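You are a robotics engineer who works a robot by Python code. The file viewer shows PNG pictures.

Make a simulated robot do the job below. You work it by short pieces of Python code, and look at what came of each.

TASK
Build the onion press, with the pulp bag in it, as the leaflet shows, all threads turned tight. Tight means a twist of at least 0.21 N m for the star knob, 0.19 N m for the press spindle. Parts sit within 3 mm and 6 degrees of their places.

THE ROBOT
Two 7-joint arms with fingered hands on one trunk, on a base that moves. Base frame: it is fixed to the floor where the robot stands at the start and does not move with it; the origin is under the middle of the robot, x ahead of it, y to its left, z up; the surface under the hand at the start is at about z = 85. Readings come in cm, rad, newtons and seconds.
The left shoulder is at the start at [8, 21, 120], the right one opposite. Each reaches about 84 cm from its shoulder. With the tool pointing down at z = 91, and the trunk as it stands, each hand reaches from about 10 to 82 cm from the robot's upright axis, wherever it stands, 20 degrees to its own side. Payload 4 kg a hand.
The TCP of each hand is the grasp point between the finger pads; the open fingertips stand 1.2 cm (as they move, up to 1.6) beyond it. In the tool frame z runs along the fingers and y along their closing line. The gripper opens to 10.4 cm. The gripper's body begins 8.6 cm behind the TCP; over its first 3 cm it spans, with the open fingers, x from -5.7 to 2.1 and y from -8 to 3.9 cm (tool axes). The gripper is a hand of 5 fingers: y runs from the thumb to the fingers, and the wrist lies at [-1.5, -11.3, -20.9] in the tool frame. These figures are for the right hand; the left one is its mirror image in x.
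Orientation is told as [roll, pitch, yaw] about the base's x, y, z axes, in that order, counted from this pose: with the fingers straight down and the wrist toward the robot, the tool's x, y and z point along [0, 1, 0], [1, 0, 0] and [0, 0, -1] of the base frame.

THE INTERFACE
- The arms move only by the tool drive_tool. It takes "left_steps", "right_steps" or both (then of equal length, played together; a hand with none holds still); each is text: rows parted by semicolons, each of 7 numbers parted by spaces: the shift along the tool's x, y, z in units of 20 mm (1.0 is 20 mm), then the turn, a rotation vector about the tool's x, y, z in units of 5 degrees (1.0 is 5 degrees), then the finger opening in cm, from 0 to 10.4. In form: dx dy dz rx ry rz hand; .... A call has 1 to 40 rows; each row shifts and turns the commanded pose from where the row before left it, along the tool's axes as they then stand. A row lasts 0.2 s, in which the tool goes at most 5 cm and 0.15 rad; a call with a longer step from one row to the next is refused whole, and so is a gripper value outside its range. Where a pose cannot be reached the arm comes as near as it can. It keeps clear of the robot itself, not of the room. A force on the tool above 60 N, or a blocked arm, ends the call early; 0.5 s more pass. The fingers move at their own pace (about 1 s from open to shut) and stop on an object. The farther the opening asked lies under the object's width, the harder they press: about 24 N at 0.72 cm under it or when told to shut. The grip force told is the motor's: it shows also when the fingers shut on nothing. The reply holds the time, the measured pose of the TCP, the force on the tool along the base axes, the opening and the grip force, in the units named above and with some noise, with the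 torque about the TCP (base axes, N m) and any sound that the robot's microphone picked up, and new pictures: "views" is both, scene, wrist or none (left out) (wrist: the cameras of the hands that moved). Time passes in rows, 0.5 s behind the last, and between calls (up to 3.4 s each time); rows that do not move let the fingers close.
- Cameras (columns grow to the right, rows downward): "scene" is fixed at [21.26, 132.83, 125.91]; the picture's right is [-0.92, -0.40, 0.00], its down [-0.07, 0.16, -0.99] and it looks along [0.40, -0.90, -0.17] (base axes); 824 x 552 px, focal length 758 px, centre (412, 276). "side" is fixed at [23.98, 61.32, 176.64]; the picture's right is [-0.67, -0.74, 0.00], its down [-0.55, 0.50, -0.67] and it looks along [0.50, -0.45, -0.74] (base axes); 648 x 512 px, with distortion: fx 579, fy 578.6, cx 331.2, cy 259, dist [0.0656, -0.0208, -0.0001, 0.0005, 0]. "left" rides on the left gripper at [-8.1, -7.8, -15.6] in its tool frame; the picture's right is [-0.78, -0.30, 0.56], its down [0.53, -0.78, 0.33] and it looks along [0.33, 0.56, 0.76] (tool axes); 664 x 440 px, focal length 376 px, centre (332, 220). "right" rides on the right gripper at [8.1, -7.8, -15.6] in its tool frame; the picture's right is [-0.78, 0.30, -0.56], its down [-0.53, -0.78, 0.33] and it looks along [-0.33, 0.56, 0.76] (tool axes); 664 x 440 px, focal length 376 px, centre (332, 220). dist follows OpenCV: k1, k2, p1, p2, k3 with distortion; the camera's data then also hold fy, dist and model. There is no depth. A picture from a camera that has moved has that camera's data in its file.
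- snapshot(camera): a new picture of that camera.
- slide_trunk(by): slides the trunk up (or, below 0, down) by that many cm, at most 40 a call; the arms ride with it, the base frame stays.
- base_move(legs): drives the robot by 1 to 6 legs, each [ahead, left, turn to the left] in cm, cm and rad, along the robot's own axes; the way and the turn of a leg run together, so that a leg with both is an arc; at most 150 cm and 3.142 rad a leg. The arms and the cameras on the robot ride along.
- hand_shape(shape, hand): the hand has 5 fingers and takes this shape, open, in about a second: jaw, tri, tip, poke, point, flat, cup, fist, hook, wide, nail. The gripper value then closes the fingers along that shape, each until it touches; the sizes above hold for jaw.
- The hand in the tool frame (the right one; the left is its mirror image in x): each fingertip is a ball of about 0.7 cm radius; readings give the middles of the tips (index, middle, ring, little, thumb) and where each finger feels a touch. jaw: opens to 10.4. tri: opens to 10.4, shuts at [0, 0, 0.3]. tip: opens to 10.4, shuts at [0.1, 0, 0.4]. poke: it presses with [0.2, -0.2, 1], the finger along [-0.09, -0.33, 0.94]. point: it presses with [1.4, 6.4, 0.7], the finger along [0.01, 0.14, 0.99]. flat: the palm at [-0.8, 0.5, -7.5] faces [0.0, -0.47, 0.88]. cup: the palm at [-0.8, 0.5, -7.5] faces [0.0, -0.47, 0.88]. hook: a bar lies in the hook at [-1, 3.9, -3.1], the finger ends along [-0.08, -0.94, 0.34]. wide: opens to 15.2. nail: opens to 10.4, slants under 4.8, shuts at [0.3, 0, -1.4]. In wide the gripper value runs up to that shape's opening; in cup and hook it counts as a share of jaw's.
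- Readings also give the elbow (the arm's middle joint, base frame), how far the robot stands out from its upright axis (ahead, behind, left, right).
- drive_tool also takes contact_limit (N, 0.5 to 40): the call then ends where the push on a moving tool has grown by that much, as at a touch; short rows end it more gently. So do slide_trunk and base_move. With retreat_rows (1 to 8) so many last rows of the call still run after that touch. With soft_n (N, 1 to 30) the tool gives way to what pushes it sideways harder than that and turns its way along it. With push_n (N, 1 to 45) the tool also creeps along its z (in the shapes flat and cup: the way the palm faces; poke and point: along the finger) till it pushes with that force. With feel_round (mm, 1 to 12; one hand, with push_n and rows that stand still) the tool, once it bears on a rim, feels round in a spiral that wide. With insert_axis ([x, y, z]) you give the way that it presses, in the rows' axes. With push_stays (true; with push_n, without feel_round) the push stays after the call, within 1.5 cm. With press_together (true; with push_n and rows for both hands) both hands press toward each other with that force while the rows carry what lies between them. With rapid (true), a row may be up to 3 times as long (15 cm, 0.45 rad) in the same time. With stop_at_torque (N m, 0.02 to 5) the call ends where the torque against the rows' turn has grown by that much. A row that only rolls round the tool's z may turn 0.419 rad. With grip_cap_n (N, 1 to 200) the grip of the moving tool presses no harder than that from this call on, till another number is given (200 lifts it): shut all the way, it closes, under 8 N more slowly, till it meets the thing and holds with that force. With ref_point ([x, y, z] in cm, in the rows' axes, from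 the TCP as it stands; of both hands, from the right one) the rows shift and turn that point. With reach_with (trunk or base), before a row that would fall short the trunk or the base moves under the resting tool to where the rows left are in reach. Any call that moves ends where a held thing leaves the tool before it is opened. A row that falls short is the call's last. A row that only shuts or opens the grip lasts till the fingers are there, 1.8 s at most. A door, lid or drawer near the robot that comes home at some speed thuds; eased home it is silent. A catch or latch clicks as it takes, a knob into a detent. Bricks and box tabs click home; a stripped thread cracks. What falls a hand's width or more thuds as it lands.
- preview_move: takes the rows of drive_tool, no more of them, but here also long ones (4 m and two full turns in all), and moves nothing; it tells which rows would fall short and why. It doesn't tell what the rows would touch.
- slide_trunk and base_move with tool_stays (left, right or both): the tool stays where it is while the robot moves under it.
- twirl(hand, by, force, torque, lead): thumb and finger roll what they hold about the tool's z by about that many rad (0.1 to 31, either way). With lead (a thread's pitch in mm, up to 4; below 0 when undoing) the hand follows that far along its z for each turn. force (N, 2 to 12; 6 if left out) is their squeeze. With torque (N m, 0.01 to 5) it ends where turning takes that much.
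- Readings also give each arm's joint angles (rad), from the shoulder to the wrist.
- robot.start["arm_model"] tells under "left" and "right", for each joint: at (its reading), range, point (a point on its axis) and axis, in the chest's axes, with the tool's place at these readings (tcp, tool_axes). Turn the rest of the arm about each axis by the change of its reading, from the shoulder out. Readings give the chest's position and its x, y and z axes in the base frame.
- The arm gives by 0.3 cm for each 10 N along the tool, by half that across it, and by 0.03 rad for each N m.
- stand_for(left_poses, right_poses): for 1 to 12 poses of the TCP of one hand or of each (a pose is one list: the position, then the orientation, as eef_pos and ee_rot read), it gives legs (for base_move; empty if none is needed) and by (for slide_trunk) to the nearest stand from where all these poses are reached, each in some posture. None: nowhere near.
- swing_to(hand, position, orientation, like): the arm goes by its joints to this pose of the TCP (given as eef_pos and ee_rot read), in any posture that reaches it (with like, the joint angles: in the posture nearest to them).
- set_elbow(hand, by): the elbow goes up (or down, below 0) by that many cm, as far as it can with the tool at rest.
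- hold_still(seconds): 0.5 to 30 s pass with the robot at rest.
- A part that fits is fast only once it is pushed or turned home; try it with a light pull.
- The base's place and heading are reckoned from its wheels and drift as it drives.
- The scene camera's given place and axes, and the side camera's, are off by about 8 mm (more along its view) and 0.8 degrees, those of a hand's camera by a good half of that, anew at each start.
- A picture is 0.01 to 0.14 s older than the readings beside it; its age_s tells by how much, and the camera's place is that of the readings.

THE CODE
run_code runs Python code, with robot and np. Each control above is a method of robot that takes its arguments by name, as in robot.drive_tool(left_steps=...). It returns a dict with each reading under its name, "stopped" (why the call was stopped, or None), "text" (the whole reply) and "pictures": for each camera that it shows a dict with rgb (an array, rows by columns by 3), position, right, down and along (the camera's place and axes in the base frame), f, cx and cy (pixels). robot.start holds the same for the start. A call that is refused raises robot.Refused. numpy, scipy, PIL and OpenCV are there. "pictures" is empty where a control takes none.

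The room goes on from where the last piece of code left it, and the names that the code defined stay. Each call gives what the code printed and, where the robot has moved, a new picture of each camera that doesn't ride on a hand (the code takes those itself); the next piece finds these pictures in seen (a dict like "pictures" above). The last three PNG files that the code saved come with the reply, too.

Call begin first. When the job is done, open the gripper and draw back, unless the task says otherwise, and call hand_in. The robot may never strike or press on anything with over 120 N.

Request:
begin()

```text
The code runs in /workdir/runs/start0.
time_s: 0.0
left_eef_pos: [49.95, 31.88, 118.19]
left_ee_rot: [-0.001, 0.001, 0.0]
left_contact_force: [-0.8, 0.5, 0.9]
left_torque: [0.0, -0.02, 0.0]
left_width: 10.35
left_grip_force: 0.0
left_shape: jaw
left_fingertips: [[-0.66, 5.83, 0.28], [1.09, 6.03, 0.43], [2.77, 5.93, -0.01], [4.33, 5.6, -1.88], [-0.01, -5.88, 0.23]]
left_joint angles: [0.833, 1.401, -0.534, 1.646, 0.979, -2.016, 0.326]
left_elbow: [27.02, 43.24, 112.94]
right_eef_pos: [56.67, -13.77, 119.54]
right_ee_rot: [-0.002, 0.002, 0.001]
right_contact_force: [0.2, -1.1, 0.0]
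right_torque: [-0.01, -0.01, -0.02]
right_width: 10.38
right_grip_force: 0.1
right_shape: jaw
right_fingertips: [[0.62, 5.77, 0.31], [-1.03, 5.95, 0.39], [-2.78, 5.9, 0.0], [-4.33, 5.71, -1.96], [0.01, -5.95, 0.16]]
right_joint angles: [-0.485, 1.435, 0.449, 1.431, -0.675, -2.016, -0.291]
right_elbow: [33.73, -6.23, 114.69]
trunk travel left (down, up): [-57.5, 26.5]
robot x, y, heading: [0.27, -0.13, 0.002]
stands out: [64.3, 27.0, 50.8, 29.6]
chest position: [0.31, 0.16, 119.95]
chest axes: [[1.0, 0.0, -0.003], [0.0, 1.0, -0.0011], [0.003, 0.0011, 1.0]]
at 0 s; pictures: scene, side
```

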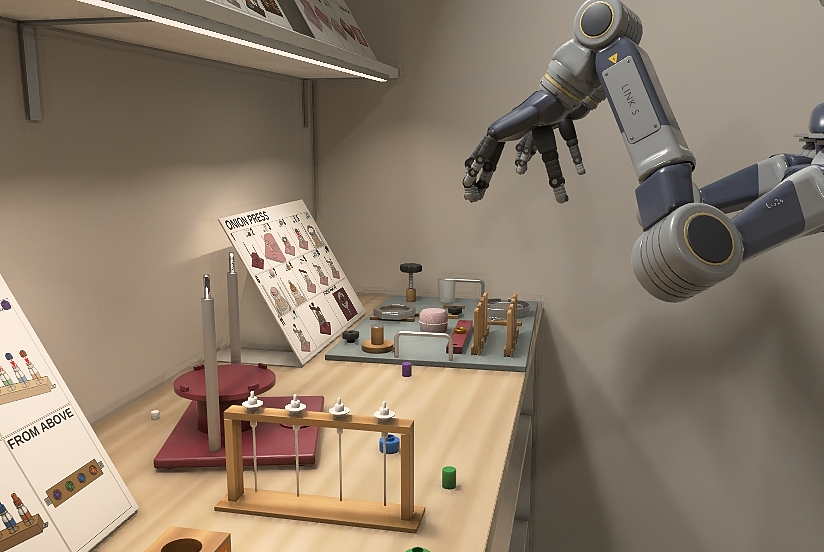

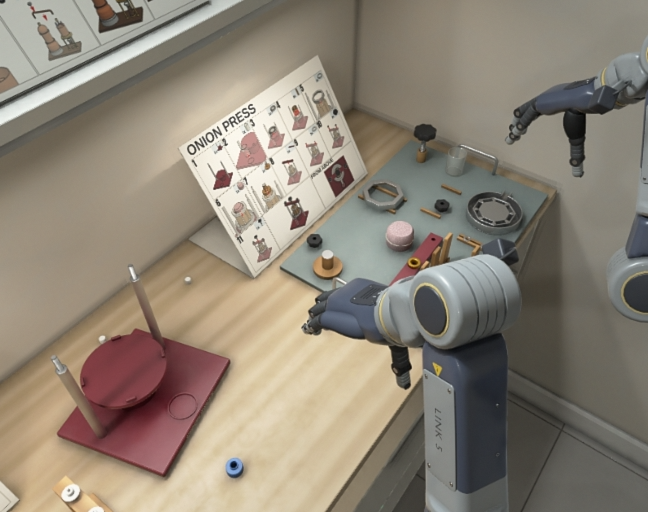

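```python
from PIL import Image
import cv2, json
print(robot.start.keys())
print(robot.start['arm_model'])
def save(p,name,scale=1):
    im=Image.fromarray(p['rgb'])
    if scale!=1: im=im.resize((int(im.width*scale),int(im.height*scale)),Image.LANCZOS)
    im.save(name)
l=robot.snapshot(camera='left'); r=robot.snapshot(camera='right')
print(l.keys())
for k,v in l['pictures']['left'].items():
    if k!='rgb': print(k,v)
save(l['pictures']['left'],'l.png',1.5); save(r['pictures']['right'],'r.png',1.5)
s=robot.snapshot(camera='side')['pictures']['side']
Image.fromarray(s['rgb'][40:320,160:580]).resize((1680,1120),Image.LANCZOS).save('s.png')
```

```text
dict_keys(['stopped', 'text', 'time_s', 'left_eef_pos', 'left_ee_rot', 'left_contact_force', 'left_torque', 'left_width', 'left_grip_force', 'left_shape', 'left_fingertips', 'left_joint angles', 'left_elbow', 'right_eef_pos', 'right_ee_rot', 'right_contact_force', 'right_torque', 'right_width', 'right_grip_force', 'right_shape', 'right_fingertips', 'right_joint angles', 'right_elbow', 'trunk travel left (down, up)', 'robot x, y, heading', 'stands out', 'chest position', 'chest axes', 'pictures', 'arm_model'])
{'left': {'at': [0.83217, 1.40132, -0.53355, 1.64585, 0.97826, -2.01533, 0.32585], 'range': [[-1.8675, 1.8675], [-1.15192, 2.16421], [-2.56563, 2.56563], [0.03491, 2.56563], [-2.86234, 2.86234], [-2.00713, 2.00713], [-3.00197, 3.00197]], 'point': [[7.62, 20.86, 7.06], [7.64, 20.86, 0.06], [13.62, 27.42, -1.44], [26.62, 43.21, -6.62], [29.26, 39.0, 1.84], [37.83, 33.09, 19.38], [42.07, 33.09, 13.81]], 'axis': [[-0.003, -0.0011, 1.0], [0.7394, -0.6732, 0.0014], [-0.6641, -0.729, 0.1658], [0.5804, -0.6425, -0.5003], [-0.4201, 0.29, -0.8599], [-0.2545, -0.9472, -0.1951], [-0.6057, -0.0011, 0.7957]], 'slides': [False, False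, False, False, False, False, False], 'tcp': [49.28, 31.62, -1.49], 'tool_axes': [[-0.0001, 1.0, 0.0013], [1.0, 0.0001, 0.0049], [0.0049, 0.0013, -1.0]]}, 'right': {'at': [-0.48468, 1.43518, 0.44838, 1.43065, -0.67632, -2.01638, -0.2913], 'range': [[-1.8675, 1.8675], [-1.15192, 2.16421], [-2.56563, 2.56563], [0.03491, 2.56563], [-2.86234, 2.86234], [-2.00713, 2.00713], [-3.00197, 3.00197]], 'point': [[7.62, -21.14, 7.01], [7.64, -21.14, 0.01], [15.53, -16.98, -1.18], [33.34, -6.63, -5.74], [35.78, -10.13, 3.09], [44.49, -15.43, 20.76], [48.73, -15.43, 15.19]], 'axis': [[0.003, 0.0011, -1.0], [0.466, -0.8848, 0.0004], [0.8771, 0.4619, -0.1321], [0.3693, -0.8242, -0.4294], [0.4268, -0.26, 0.8662], [-0.2286, -0.9577, -0.1749], [0.6056, 0.0007, -0.7958]], 'slides': [False, False, False, False, False, False, False], 'tcp': [55.94, -13.91, -0.11], 'tool_axes': [[0.0001, 1.0, 0.001], [1.0, -0.0001, 0.0047], [0.0047, 0.001, -1.0]]}}
dict_keys(['stopped', 'text', 'taken', 'pictures'])
position [ 42.12  23.82 133.59]
right [-0.296  -0.7773 -0.5552]
down [-0.7777  0.5336 -0.3323]
along [ 0.5545  0.3334 -0.7624]
f 376.1
cx 332.0
cy 220.0
age_s 0.046
at 0 s; pictures: l.png, r.png, s.png
```

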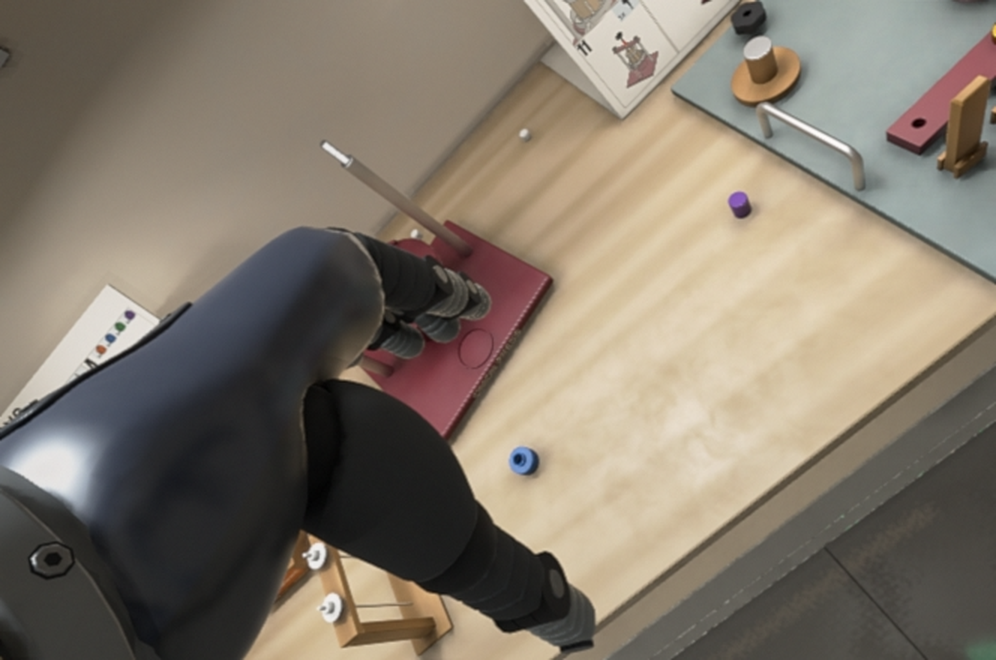

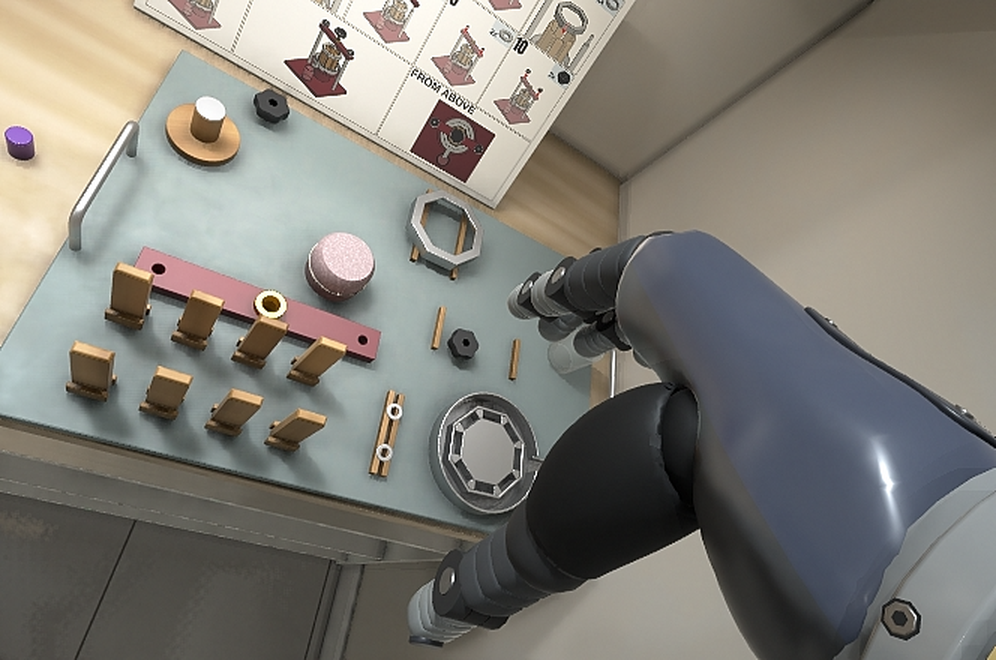

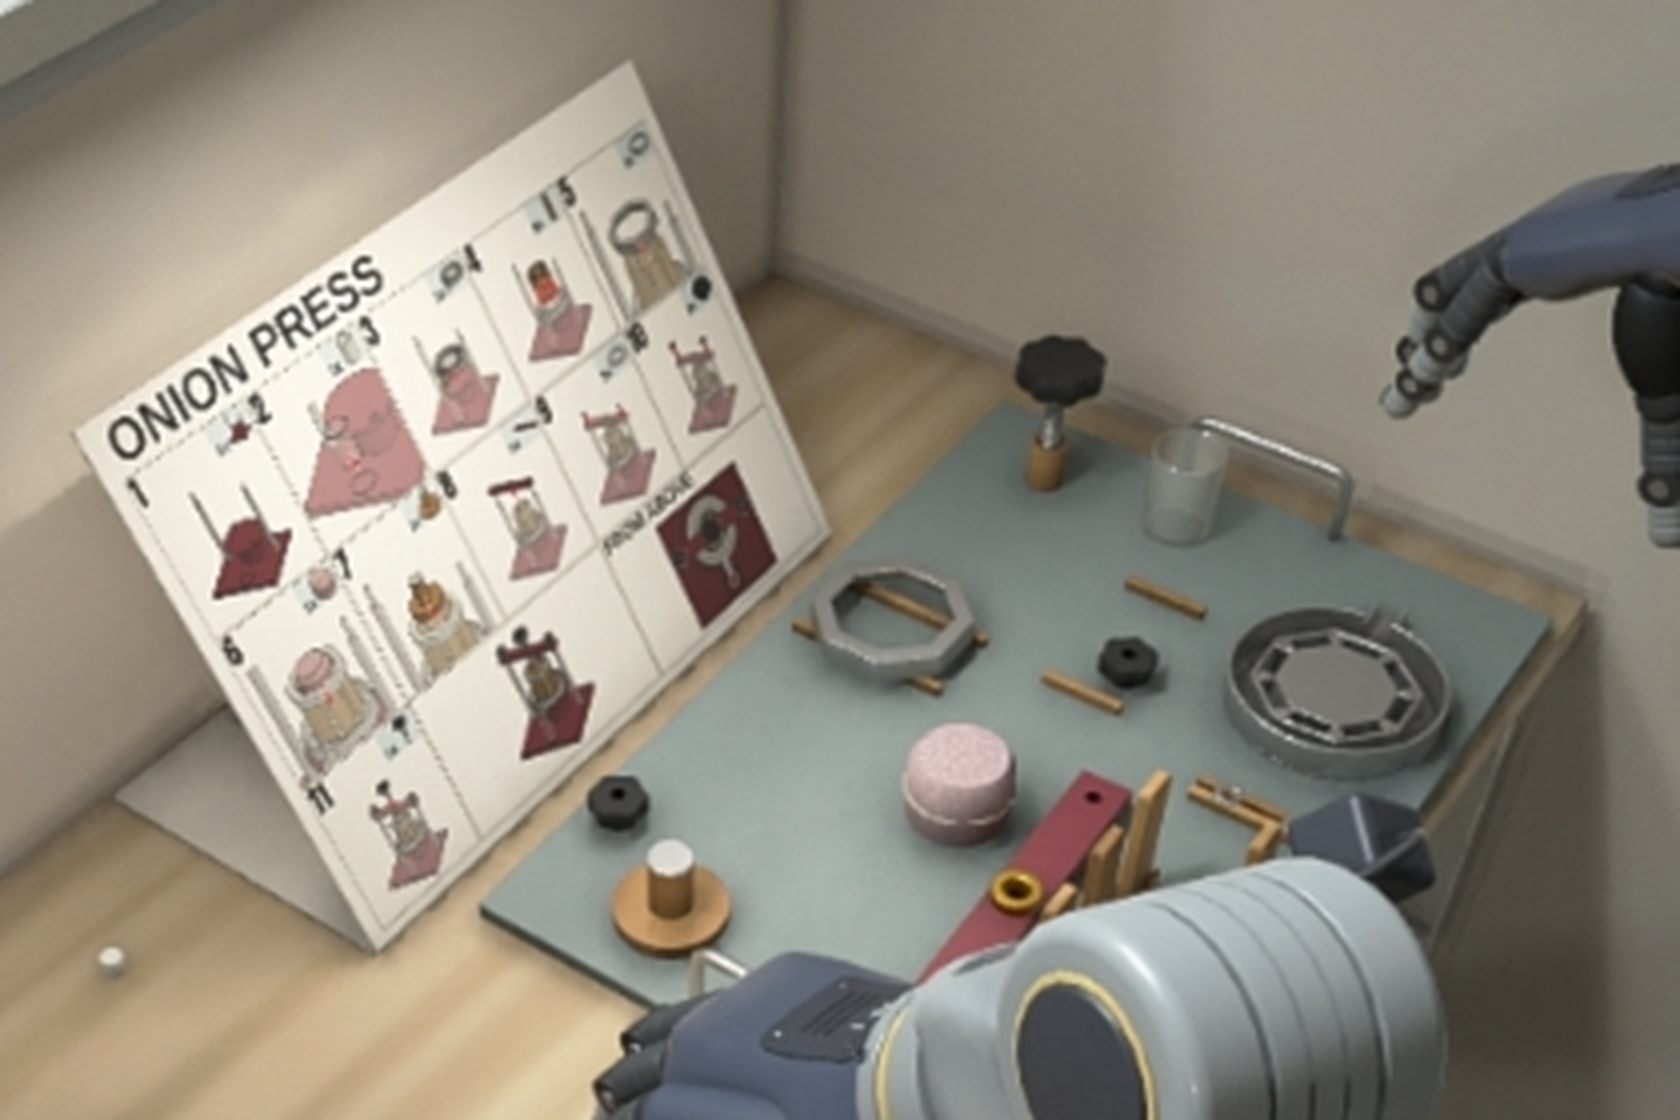

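```python
from scipy.spatial.transform import Rotation as Rot
np.set_printoptions(precision=2,suppress=True,linewidth=160)
R0=np.array([[0,1,0],[1,0,0],[0,0,-1.]]).T
def rpy2R(rpy): return Rot.from_euler('xyz',rpy).as_matrix()@R0
def R2rpy(R): return Rot.from_matrix(R@R0.T).as_euler('xyz')
def ray(p,u,v):
    if 'dist' in p and p['dist'] is not None:
        K=np.array([[p['f'],0,p['cx']],[0,p.get('fy',p['f']),p['cy']],[0,0,1.]])
        xy=cv2.undistortPoints(np.array([[[u,v]]],float),K,np.array(p['dist'],float))[0,0]
    else: xy=((u-p['cx'])/p['f'],(v-p['cy'])/p['f'])
    d=np.array(p['right'])*xy[0]+np.array(p['down'])*xy[1]+np.array(p['along'])
    return np.array(p['position'],float),d/np.linalg.norm(d)
def onz(p,u,v,z):
    o,d=ray(p,u,v); return o+d*(z-o[2])/d[2]
def proj(p,X):
    X=np.atleast_2d(np.array(X,float))-np.array(p['position'])
    c=np.stack([X@np.array(p['right']),X@np.array(p['down']),X@np.array(p['along'])],1)
    if 'dist' in p and p['dist'] is not None:
        K=np.array([[p['f'],0,p['cx']],[0,p.get('fy',p['f']),p['cy']],[0,0,1.]])
        return cv2.projectPoints(c,np.zeros(3),np.zeros(3),K,np.array(p['dist'],float))[0][:,0]
    return np.stack([p['cx']+p['f']*c[:,0]/c[:,2],p['cy']+p['f']*c[:,1]/c[:,2]],1)
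def tri(obs):
    A=np.zeros((3,3));b=np.zeros(3);rs=[]
    for p,u,v in obs:
        o,d=ray(p,u,v);M=np.eye(3)-np.outer(d,d);A+=M;b+=M@o;rs.append((o,M))
    X=np.linalg.solve(A,b)
    return X,[round(float(np.linalg.norm(M@(X-o))),2) for o,M in rs]
L0=l['pictures']['left'];Rr0=r['pictures']['right'];S0=robot.start['pictures']['side'];C0=robot.start['pictures']['scene']
print({k:v for k,v in S0.items() if k!='rgb'})
for n,(u,v) in dict(leaf_bl=(254,277),leaf_br=(367,174),tray_fl=(280,267),tray_far=(411,141),tray_c=(547,195),base1=(166,474),base2=(230,361),base3=(58,433),ring=(182,406),blue=(234,468),wallcorner=(353,108),edge=(330,511),edge2=(556,190)).items():
    print(n,onz(S0,u,v,85))
print(tri([(S0,318,56),(C0,303,200)]),tri([(S0,179,148),(C0,219,218)]),tri([(S0,254,277),(C0,304,364)]))
print('rods',tri([(S0,131,266),(C0,231,253)]),tri([(S0,55,357),(C0,207,275)]))
print('purple',tri([(L0,739/1.5,200/1.5),(C0,407,364),(Rr0,18/1.5,136/1.5)]))
print('shelf',onz(C0,398,72,150), ray(C0,398,72))
print(tri([(S0,213,2),(C0,398,72)]))
print(robot.start['text'])
```

```text
{'position': array([ 23.98,  61.32, 176.64]), 'right': array([-0.67, -0.74,  0.  ]), 'down': array([-0.55,  0.5 , -0.67]), 'along': array([ 0.5 , -0.45, -0.74]), 'f': 579.0, 'cx': 331.2, 'cy': 259.0, 'fy': 578.6, 'dist': array([ 0.07, -0.02, -0.  ,  0.  ,  0.  ]), 'model': 'radial', 'age_s': 0.058}
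leaf_bl [92.83 20.36 85.  ]
leaf_br [100.83 -20.6   85.  ]
tray_fl [91.36 14.61 85.  ]
tray_far [102.64 -38.55  85.  ]
tray_c [ 66.64 -46.29  85.  ]
base1 [69.28 55.5  85.  ]
base2 [79.51 35.94 85.  ]
base3 [87.38 64.89 85.  ]
ring [77.69 47.3  85.  ]
blue [62.76 47.06 85.  ]
wallcorner [123.92 -37.91  85.  ]
edge [47.52 40.15 85.  ]
edge2 [ 66.24 -49.36  85.  ]
(array([113.21, -15.43, 113.29]), [0.56, 0.56]) (array([105.87,  24.31, 112.95]), [0.48, 0.48]) (array([91.17, 21.5 , 87.49]), [0.18, 0.18])
rods (array([ 88.52,  44.24, 110.39]), [0.34, 0.34]) (array([ 80.65,  59.62, 110.21]), [0.18, 0.18])
purple (array([73.09, 16.86, 87.71]), [1.08, 0.77, 0.83])
shelf [ 131.32 -105.05  150.  ] (array([ 21.26, 132.83, 125.91]), array([ 0.42, -0.9 ,  0.09]))
(array([ 76.57,  24.85, 142.44]), [7.23, 7.23])
time_s: 0.0
left_eef_pos: [49.95, 31.88, 118.19]
left_ee_rot: [-0.001, 0.001, 0.0]
left_contact_force: [-0.8, 0.5, 0.9]
left_torque: [0.0, -0.02, 0.0]
left_width: 10.35
left_grip_force: 0.0
left_shape: jaw
left_fingertips: [[-0.66, 5.83, 0.28], [1.09, 6.03, 0.43], [2.77, 5.93, -0.01], [4.33, 5.6, -1.88], [-0.01, -5.88, 0.23]]
left_joint angles: [0.833, 1.401, -0.534, 1.646, 0.979, -2.016, 0.326]
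left_elbow: [27.02, 43.24, 112.94]
right_eef_pos: [56.67, -13.77, 119.54]
right_ee_rot: [-0.002, 0.002, 0.001]
right_contact_force: [0.2, -1.1, 0.0]
right_torque: [-0.01, -0.01, -0.02]
right_width: 10.38
right_grip_force: 0.1
right_shape: jaw
right_fingertips: [[0.62, 5.77, 0.31], [-1.03, 5.95, 0.39], [-2.78, 5.9, 0.0], [-4.33, 5.71, -1.96], [0.01, -5.95, 0.16]]
right_joint angles: [-0.485, 1.435, 0.449, 1.431, -0.675, -2.016, -0.291]
right_elbow: [33.73, -6.23, 114.69]
trunk travel left (down, up): [-57.5, 26.5]
robot x, y, heading: [0.27, -0.13, 0.002]
stands out: [64.3, 27.0, 50.8, 29.6]
chest position: [0.31, 0.16, 119.95]
chest axes: [[1.0, 0.0, -0.003], [0.0, 1.0, -0.0011], [0.003, 0.0011, 1.0]]
at 0 s; pictures: none, as the robot has not moved
```

```python
def plane(p,a,b):
    o,d1=ray(p,*a);_,d2=ray(p,*b);n=np.cross(d1,d2);return o,n/np.linalg.norm(n)
o1,n1=plane(C0,(130,0),(392,72))
for uv in [(0,135),(100,76),(210,12),(0,110),(200,0)]:
    o,d=ray(S0,*uv);t=(o1-o)@n1/(d@n1);print(uv,o+t*d)
ST={'last':robot.start}
def upd(r):
    if 'left_eef_pos' in r: ST['last']=r
    return r
def pose(h):
    r=ST['last'];return np.array(r[h+'_eef_pos'],float),rpy2R(r[h+'_ee_rot'])
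def brief(r,h):
    print(h,'pos',np.array(r[h+'_eef_pos']),'rot',np.round(r[h+'_ee_rot'],3).tolist(),'F',r[h+'_contact_force'],'T',r[h+'_torque'],'w',r[h+'_width'],'g',r[h+'_grip_force'],'stop',r['stopped'])
    known=('time_s','left_','right_','trunk travel','robot x','stands out','chest ')
    for ln in r['text'].split('\n'):
        if ln and not ln.startswith(known): print('   >',ln)
        elif 'touch' in ln and ln.startswith(h): print('   >',ln)
W={'left':10.4,'right':10.4}
def mkrows(p0,R0_,p1,R1,w,step=2.5,rstep=0.12,nmin=1):
    dp=np.array(p1,float)-p0;rv=Rot.from_matrix(R0_.T@R1).as_rotvec()
    n=int(max(nmin,np.ceil(np.linalg.norm(dp)/step),np.ceil(np.linalg.norm(rv)/rstep)))
    rows=[];R=R0_.copy();dR=Rot.from_rotvec(rv/n).as_matrix()
    for i in range(n):
        rows.append(list(R.T@dp/n/2)+list(np.degrees(rv/n)/5)+[w]);R=R@dR
    return rows
def fmt(rows): return '; '.join(' '.join('%.4f'%x for x in r) for r in rows)
def drive(h,rows,quiet=False,**kw):
    for i in range(0,len(rows),40):
        r=upd(robot.drive_tool(**{h+'_steps':fmt(rows[i:i+40])},**kw))
        if r['stopped']: break
    W[h]=rows[-1][6]
    if not quiet or r['stopped']: brief(r,h)
    return r
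def move(h,p=None,R=None,w=None,step=2.5,rstep=0.12,hold=0,quiet=False,**kw):
    p0,R0_=pose(h)
    if p is None:p=p0
    if R is None:R=R0_
    if w is None:w=W[h]
    rows=mkrows(p0,R0_,p,R,w,step,rstep)+[[0,0,0,0,0,0,w]]*hold
    return drive(h,rows,quiet,**kw)
def prev(h,p,R,w=None):
    p0,R0_=pose(h)
    rows=mkrows(p0,R0_,p,R,W[h],10,0.4)
    r=robot.preview_move(**{h+'_steps':fmt(rows)});print(r['text']);return r
def snap(c): return robot.snapshot(camera=c)['pictures'][c]
print(prev('right',[70,-10,115],rpy2R([0,-0.3,0])).keys())
```

```text
(0, 135) [ 83.37  52.72 140.82]
(100, 76) [ 86.38  40.09 141.28]
(210, 12) [ 90.32  22.3  141.84]
(0, 110) [ 86.36  51.18 141.6 ]
(200, 0) [ 92.73  22.08 142.51]
every row is in reach
right fingertips at the last pose, as now bent (base frame): [[75.5, -9.4, 116.5], [75.6, -11.1, 116.5], [75.5, -12.8, 116.9], [74.7, -14.3, 118.6], [64.3, -10.0, 113.2]]
dict_keys(['stopped', 'text', 'every row is in reach', 'right fingertips at the last pose, as now bent (base frame)', 'pictures'])
at 0 s; pictures: scene, side
```

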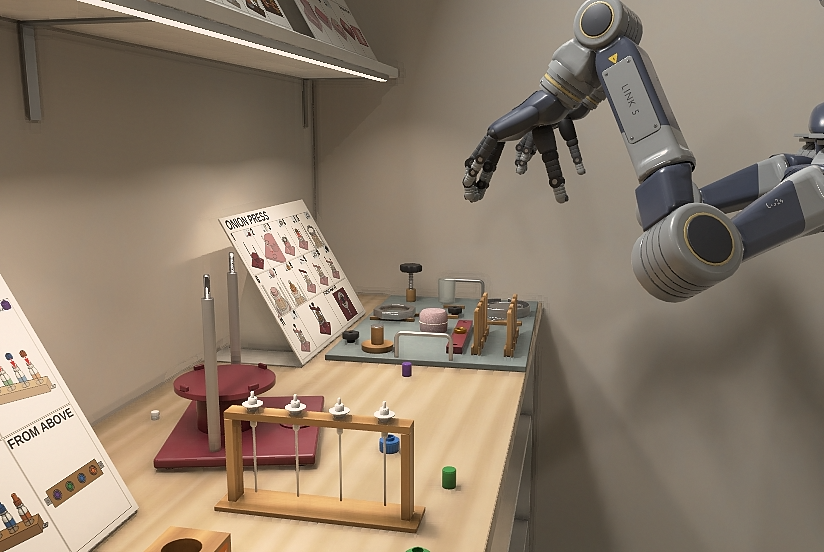

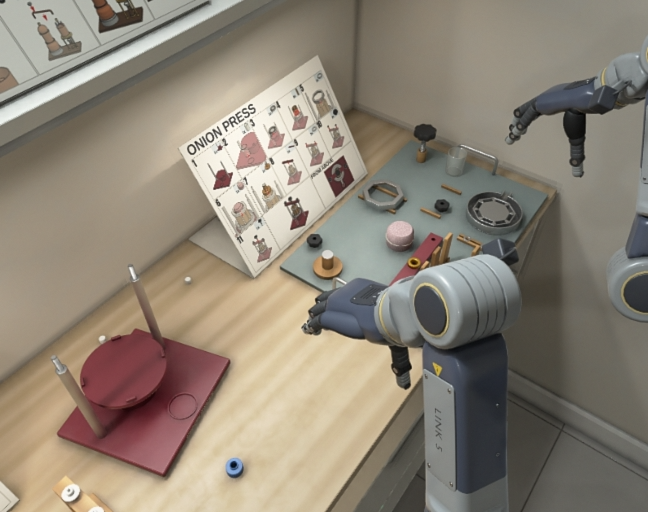

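```python
TH=0.206
RT=Rot.from_euler('z',TH).as_matrix()
def T2B(p): return RT@np.array(p,float)
def B2T(p): return RT.T@np.array(p,float)
def TR(roll=0,pitch=0,yaw=0): return RT@rpy2R([roll,pitch,yaw])
r=upd(robot.slide_trunk(by=6))
r=upd(robot.base_move(legs=[[0,0,0.204],[15,0,0]]))
print(r['text'])
save(snap('left'),'l.png',1.5);save(snap('right'),'r.png',1.5)
```

```text
time_s: 4.1
left_eef_pos: [57.5, 44.4, 124.11]
left_ee_rot: [-0.002, 0.006, 0.203]
left_contact_force: [0.1, 0.3, -0.2]
left_torque: [0.02, 0.04, 0.0]
left_width: 10.35
left_grip_force: 0.0
left_shape: jaw
left_fingertips: [[-0.66, 5.83, 0.28], [1.09, 6.03, 0.43], [2.77, 5.93, -0.01], [4.33, 5.6, -1.88], [-0.01, -5.88, 0.23]]
left_joint angles: [0.831, 1.4, -0.534, 1.644, 0.977, -2.014, 0.325]
left_elbow: [32.28, 50.49, 119.18]
right_eef_pos: [73.18, 1.18, 125.56]
right_ee_rot: [-0.003, 0.005, 0.202]
right_contact_force: [-0.2, 0.5, 0.0]
right_torque: [0.01, -0.02, -0.05]
right_width: 10.38
right_grip_force: 0.1
right_shape: jaw
right_fingertips: [[0.62, 5.77, 0.31], [-1.03, 5.95, 0.39], [-2.78, 5.9, 0.0], [-4.33, 5.71, -1.96], [0.01, -5.95, 0.16]]
right_joint angles: [-0.485, 1.433, 0.45, 1.429, -0.677, -2.016, -0.291]
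right_elbow: [49.28, 3.63, 120.41]
trunk travel left (down, up): [-63.6, 20.4]
robot x, y, heading: [15.25, 2.88, 0.197]
stands out: [64.5, 27.0, 50.7, 29.6]
chest position: [15.14, 3.34, 126.05]
chest axes: [[0.9795, 0.2013, -0.0042], [-0.2013, 0.9795, -0.0012], [0.0039, 0.002, 1.0]]
at 4 s; pictures: scene, side, l.png, r.png
```

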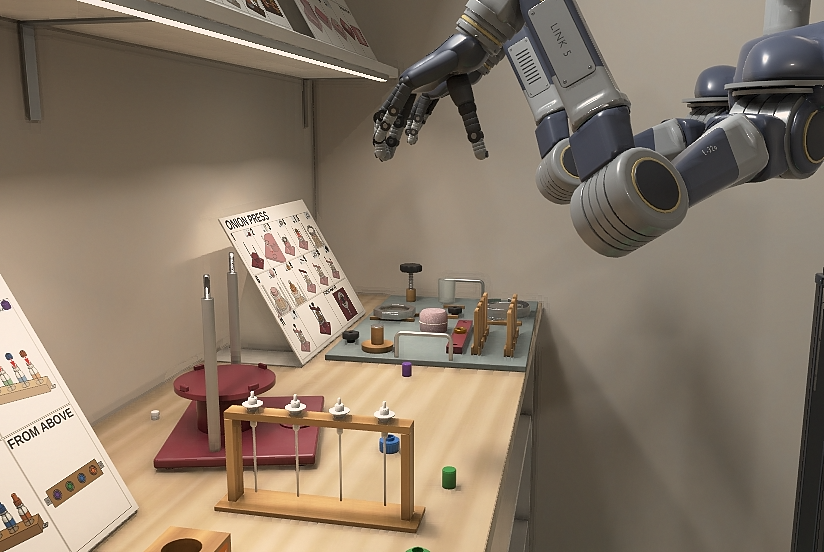

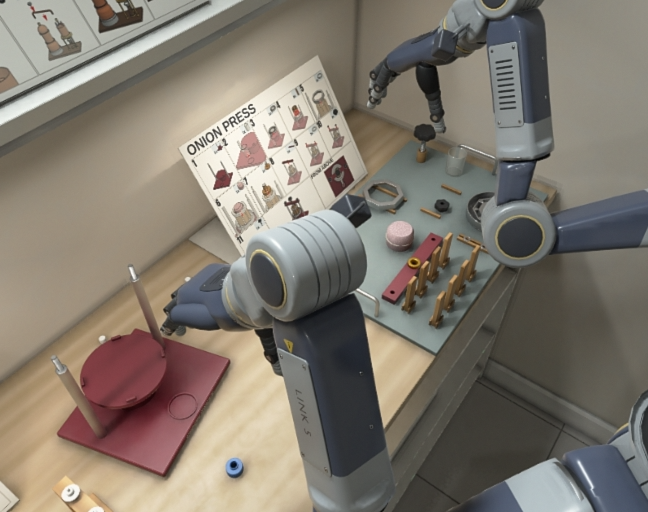

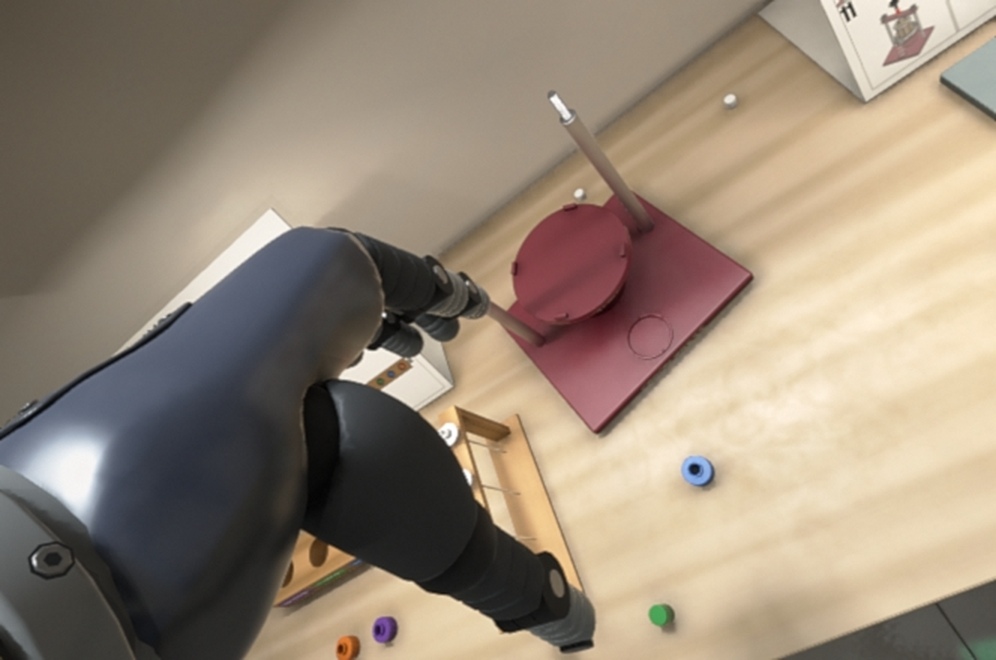

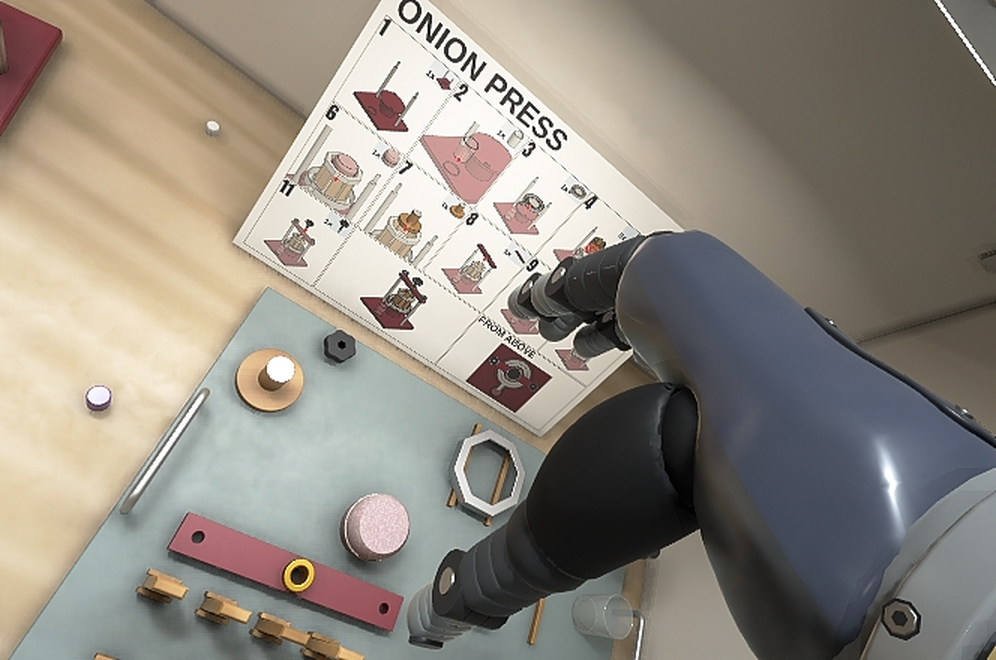

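```python
L1=snap('left');R1=snap('right')
prev('right',T2B([87,-22,106]),TR(0,-0.35,0))
move('right',w=0.5,hold=4)
move('right',T2B([87,-22,106]),TR(0,-0.35,0))
R2=snap('right');save(R2,'r.png',2)
```

```text
every row is in reach
right fingertips at the last pose, as now bent (base frame): [[94.8, -2.2, 107.8], [95.2, -3.8, 107.7], [95.4, -5.5, 108.1], [94.9, -7.1, 109.8], [84.1, -5.0, 103.8]]
right pos [ 73.06   1.05 125.62] rot [-0.002, 0.002, 0.202] F [0.6, 0.9, 0.1] T [0.02, 0.01, -0.01] w 0.58 g 0.0 stop None
   > right joints allow a turn about the tool's z of: [1.571, -1.047]
right pos [ 89.41  -3.94 105.83] rot [-0.003, -0.346, 0.209] F [0.1, 0.2, 0.5] T [0.04, 0.02, -0.03] w 0.58 g 0.0 stop None
   > right joints allow a turn about the tool's z of: [1.92, -1.571]
at 10 s; pictures: scene, side, r.png
```

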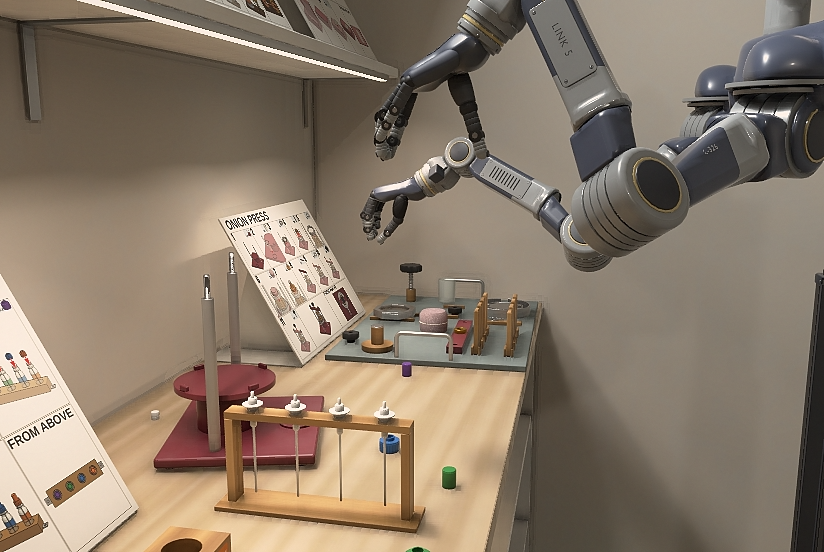

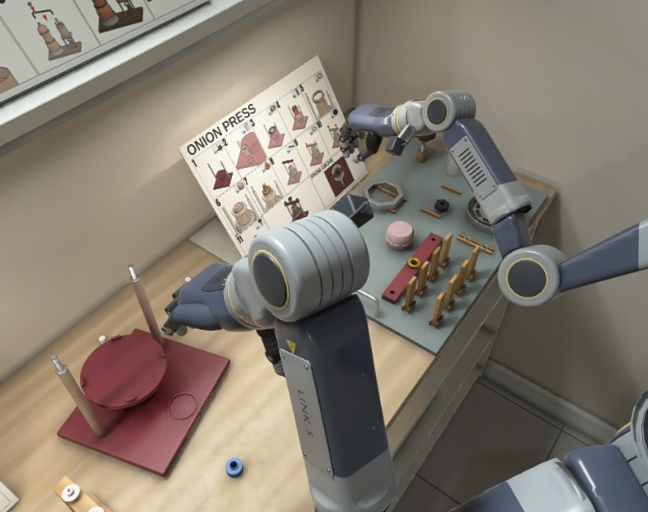

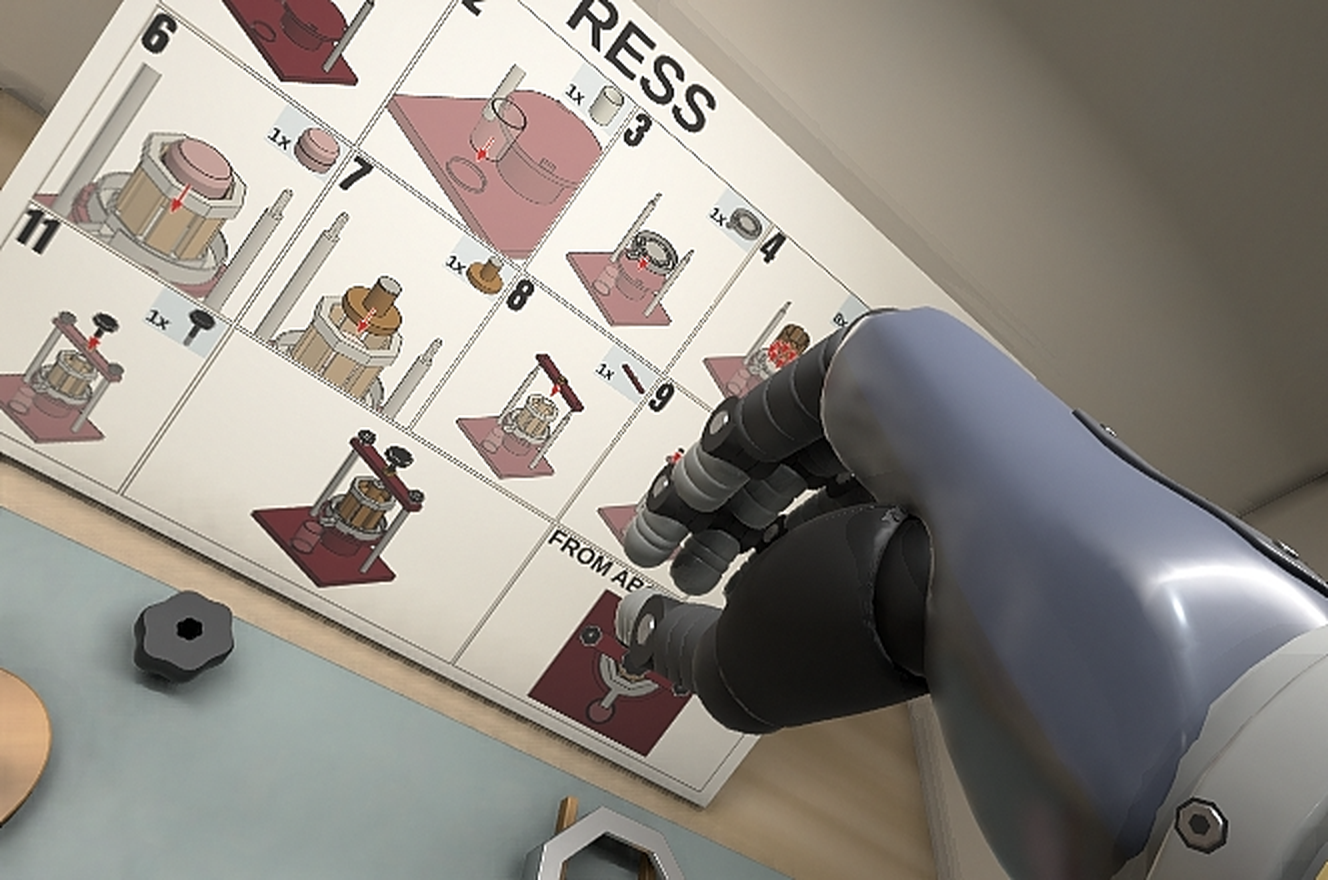

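```python
X,e=tri([(S0,425,131),(C0,410,266)]);print(B2T(X),e)
move('right',T2B([90,-38,107]),TR(0,-0.4,0))
R3=snap('right');save(R3,'r.png',2)
# leaflet plane
bl=tri([(R1,233/1.5,242/1.5),(S0,254,277)]);br=tri([(R1,537/1.5,436/1.5),(R2,708/2,806/2),(Rr0,494/1.5,208/1.5)]);print(bl,br)
```

```text
[ 85.02 -48.88  97.26] [0.58, 0.58]
right pos [ 95.9  -18.61 106.98] rot [-0.001, -0.403, 0.206] F [0.5, -0.7, 0.2] T [0.0, 0.01, -0.01] w 0.58 g 0.1 stop None
   > right joints allow a turn about the tool's z of: [1.745, -0.873]
(array([93.04, 20.17, 84.59]), [0.08, 0.08]) (array([100.95, -20.79,  85.15]), [0.37, 0.3, 0.15])
at 13 s; pictures: scene, side, r.png
```

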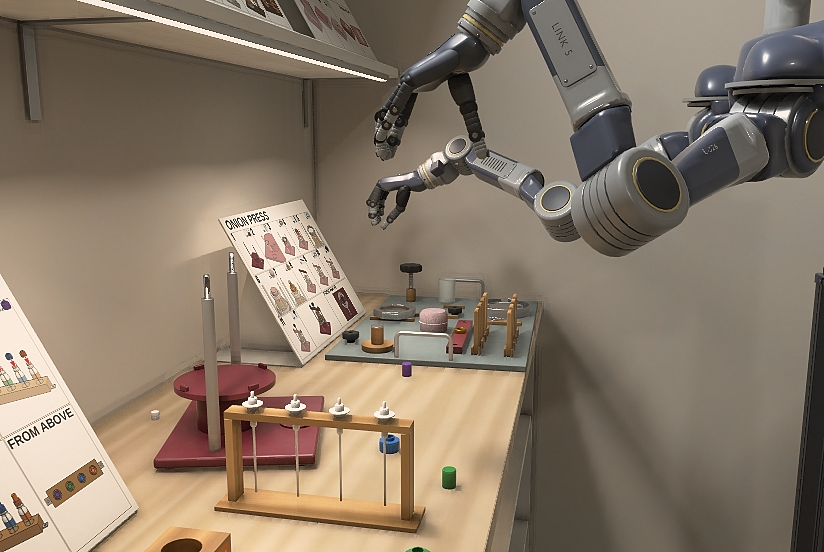

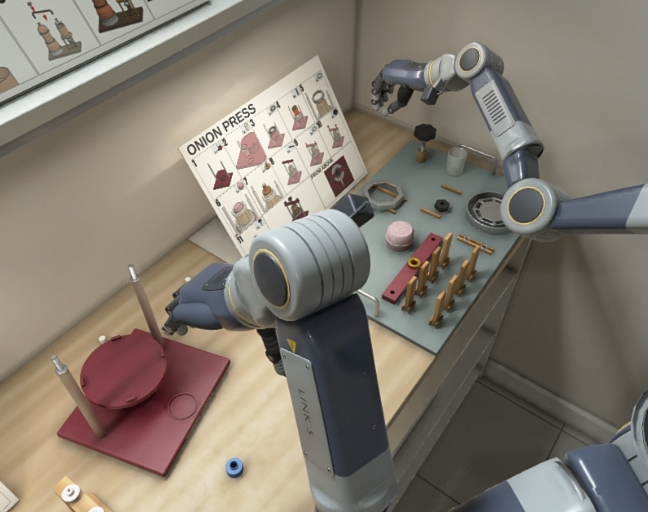

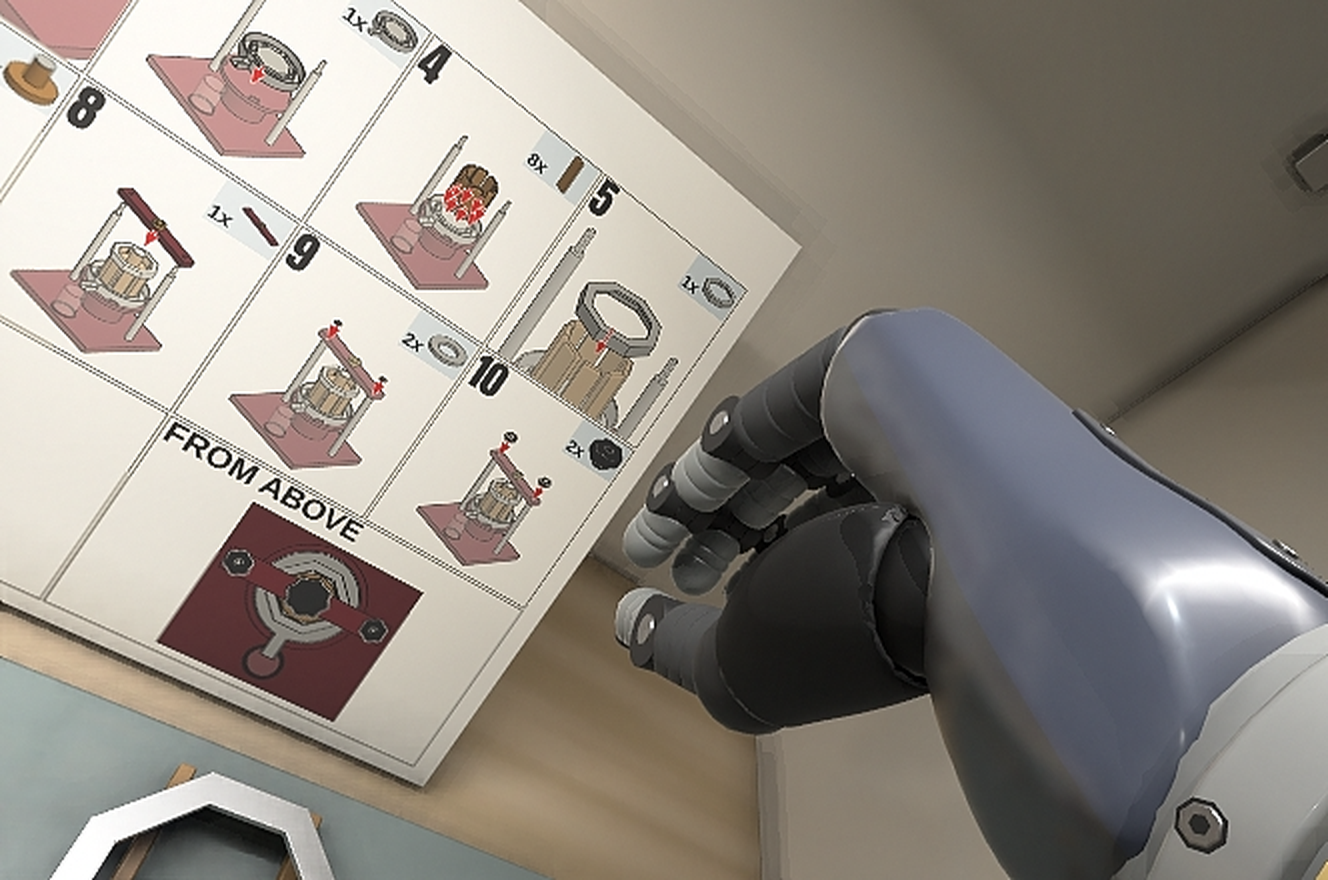

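```python
def rect(p,O,ex,ey,wd,ht,ppc):
    us,vs=np.meshgrid(np.arange(int(wd*ppc))/ppc,np.arange(int(ht*ppc))/ppc)
    X=np.array(O)[None]+us.reshape(-1,1)*np.array(ex)[None]+vs.reshape(-1,1)*np.array(ey)[None]
    uv=proj(p,X).astype(np.float32)
    return cv2.remap(p['rgb'],uv[:,0].reshape(us.shape),uv[:,1].reshape(us.shape),cv2.INTER_CUBIC)
BL=np.array([93.04,20.17,85]);BR=np.array([100.95,-20.79,85.15])
TRt=tri([(R3,802/2,246/2),(S0,318,56)]);print(TRt)
ex=(BR-BL)/np.linalg.norm(BR-BL);up=TRt[0]-BR;up-=ex*(up@ex);H=np.linalg.norm(up);up/=H;print(H,up)
O=BL+up*H
Image.fromarray(rect(R2,O+ex*0,ex,-up,26,H,50)).save('a.png')
Image.fromarray(rect(R3,O+ex*16,ex,-up,26,H,50)).save('b.png')
```

```text
(array([115.18, -17.78, 111.35]), [0.08, 0.08])
29.962954393165173 [0.48 0.1  0.87]
at 13 s; pictures: a.png, b.png
```

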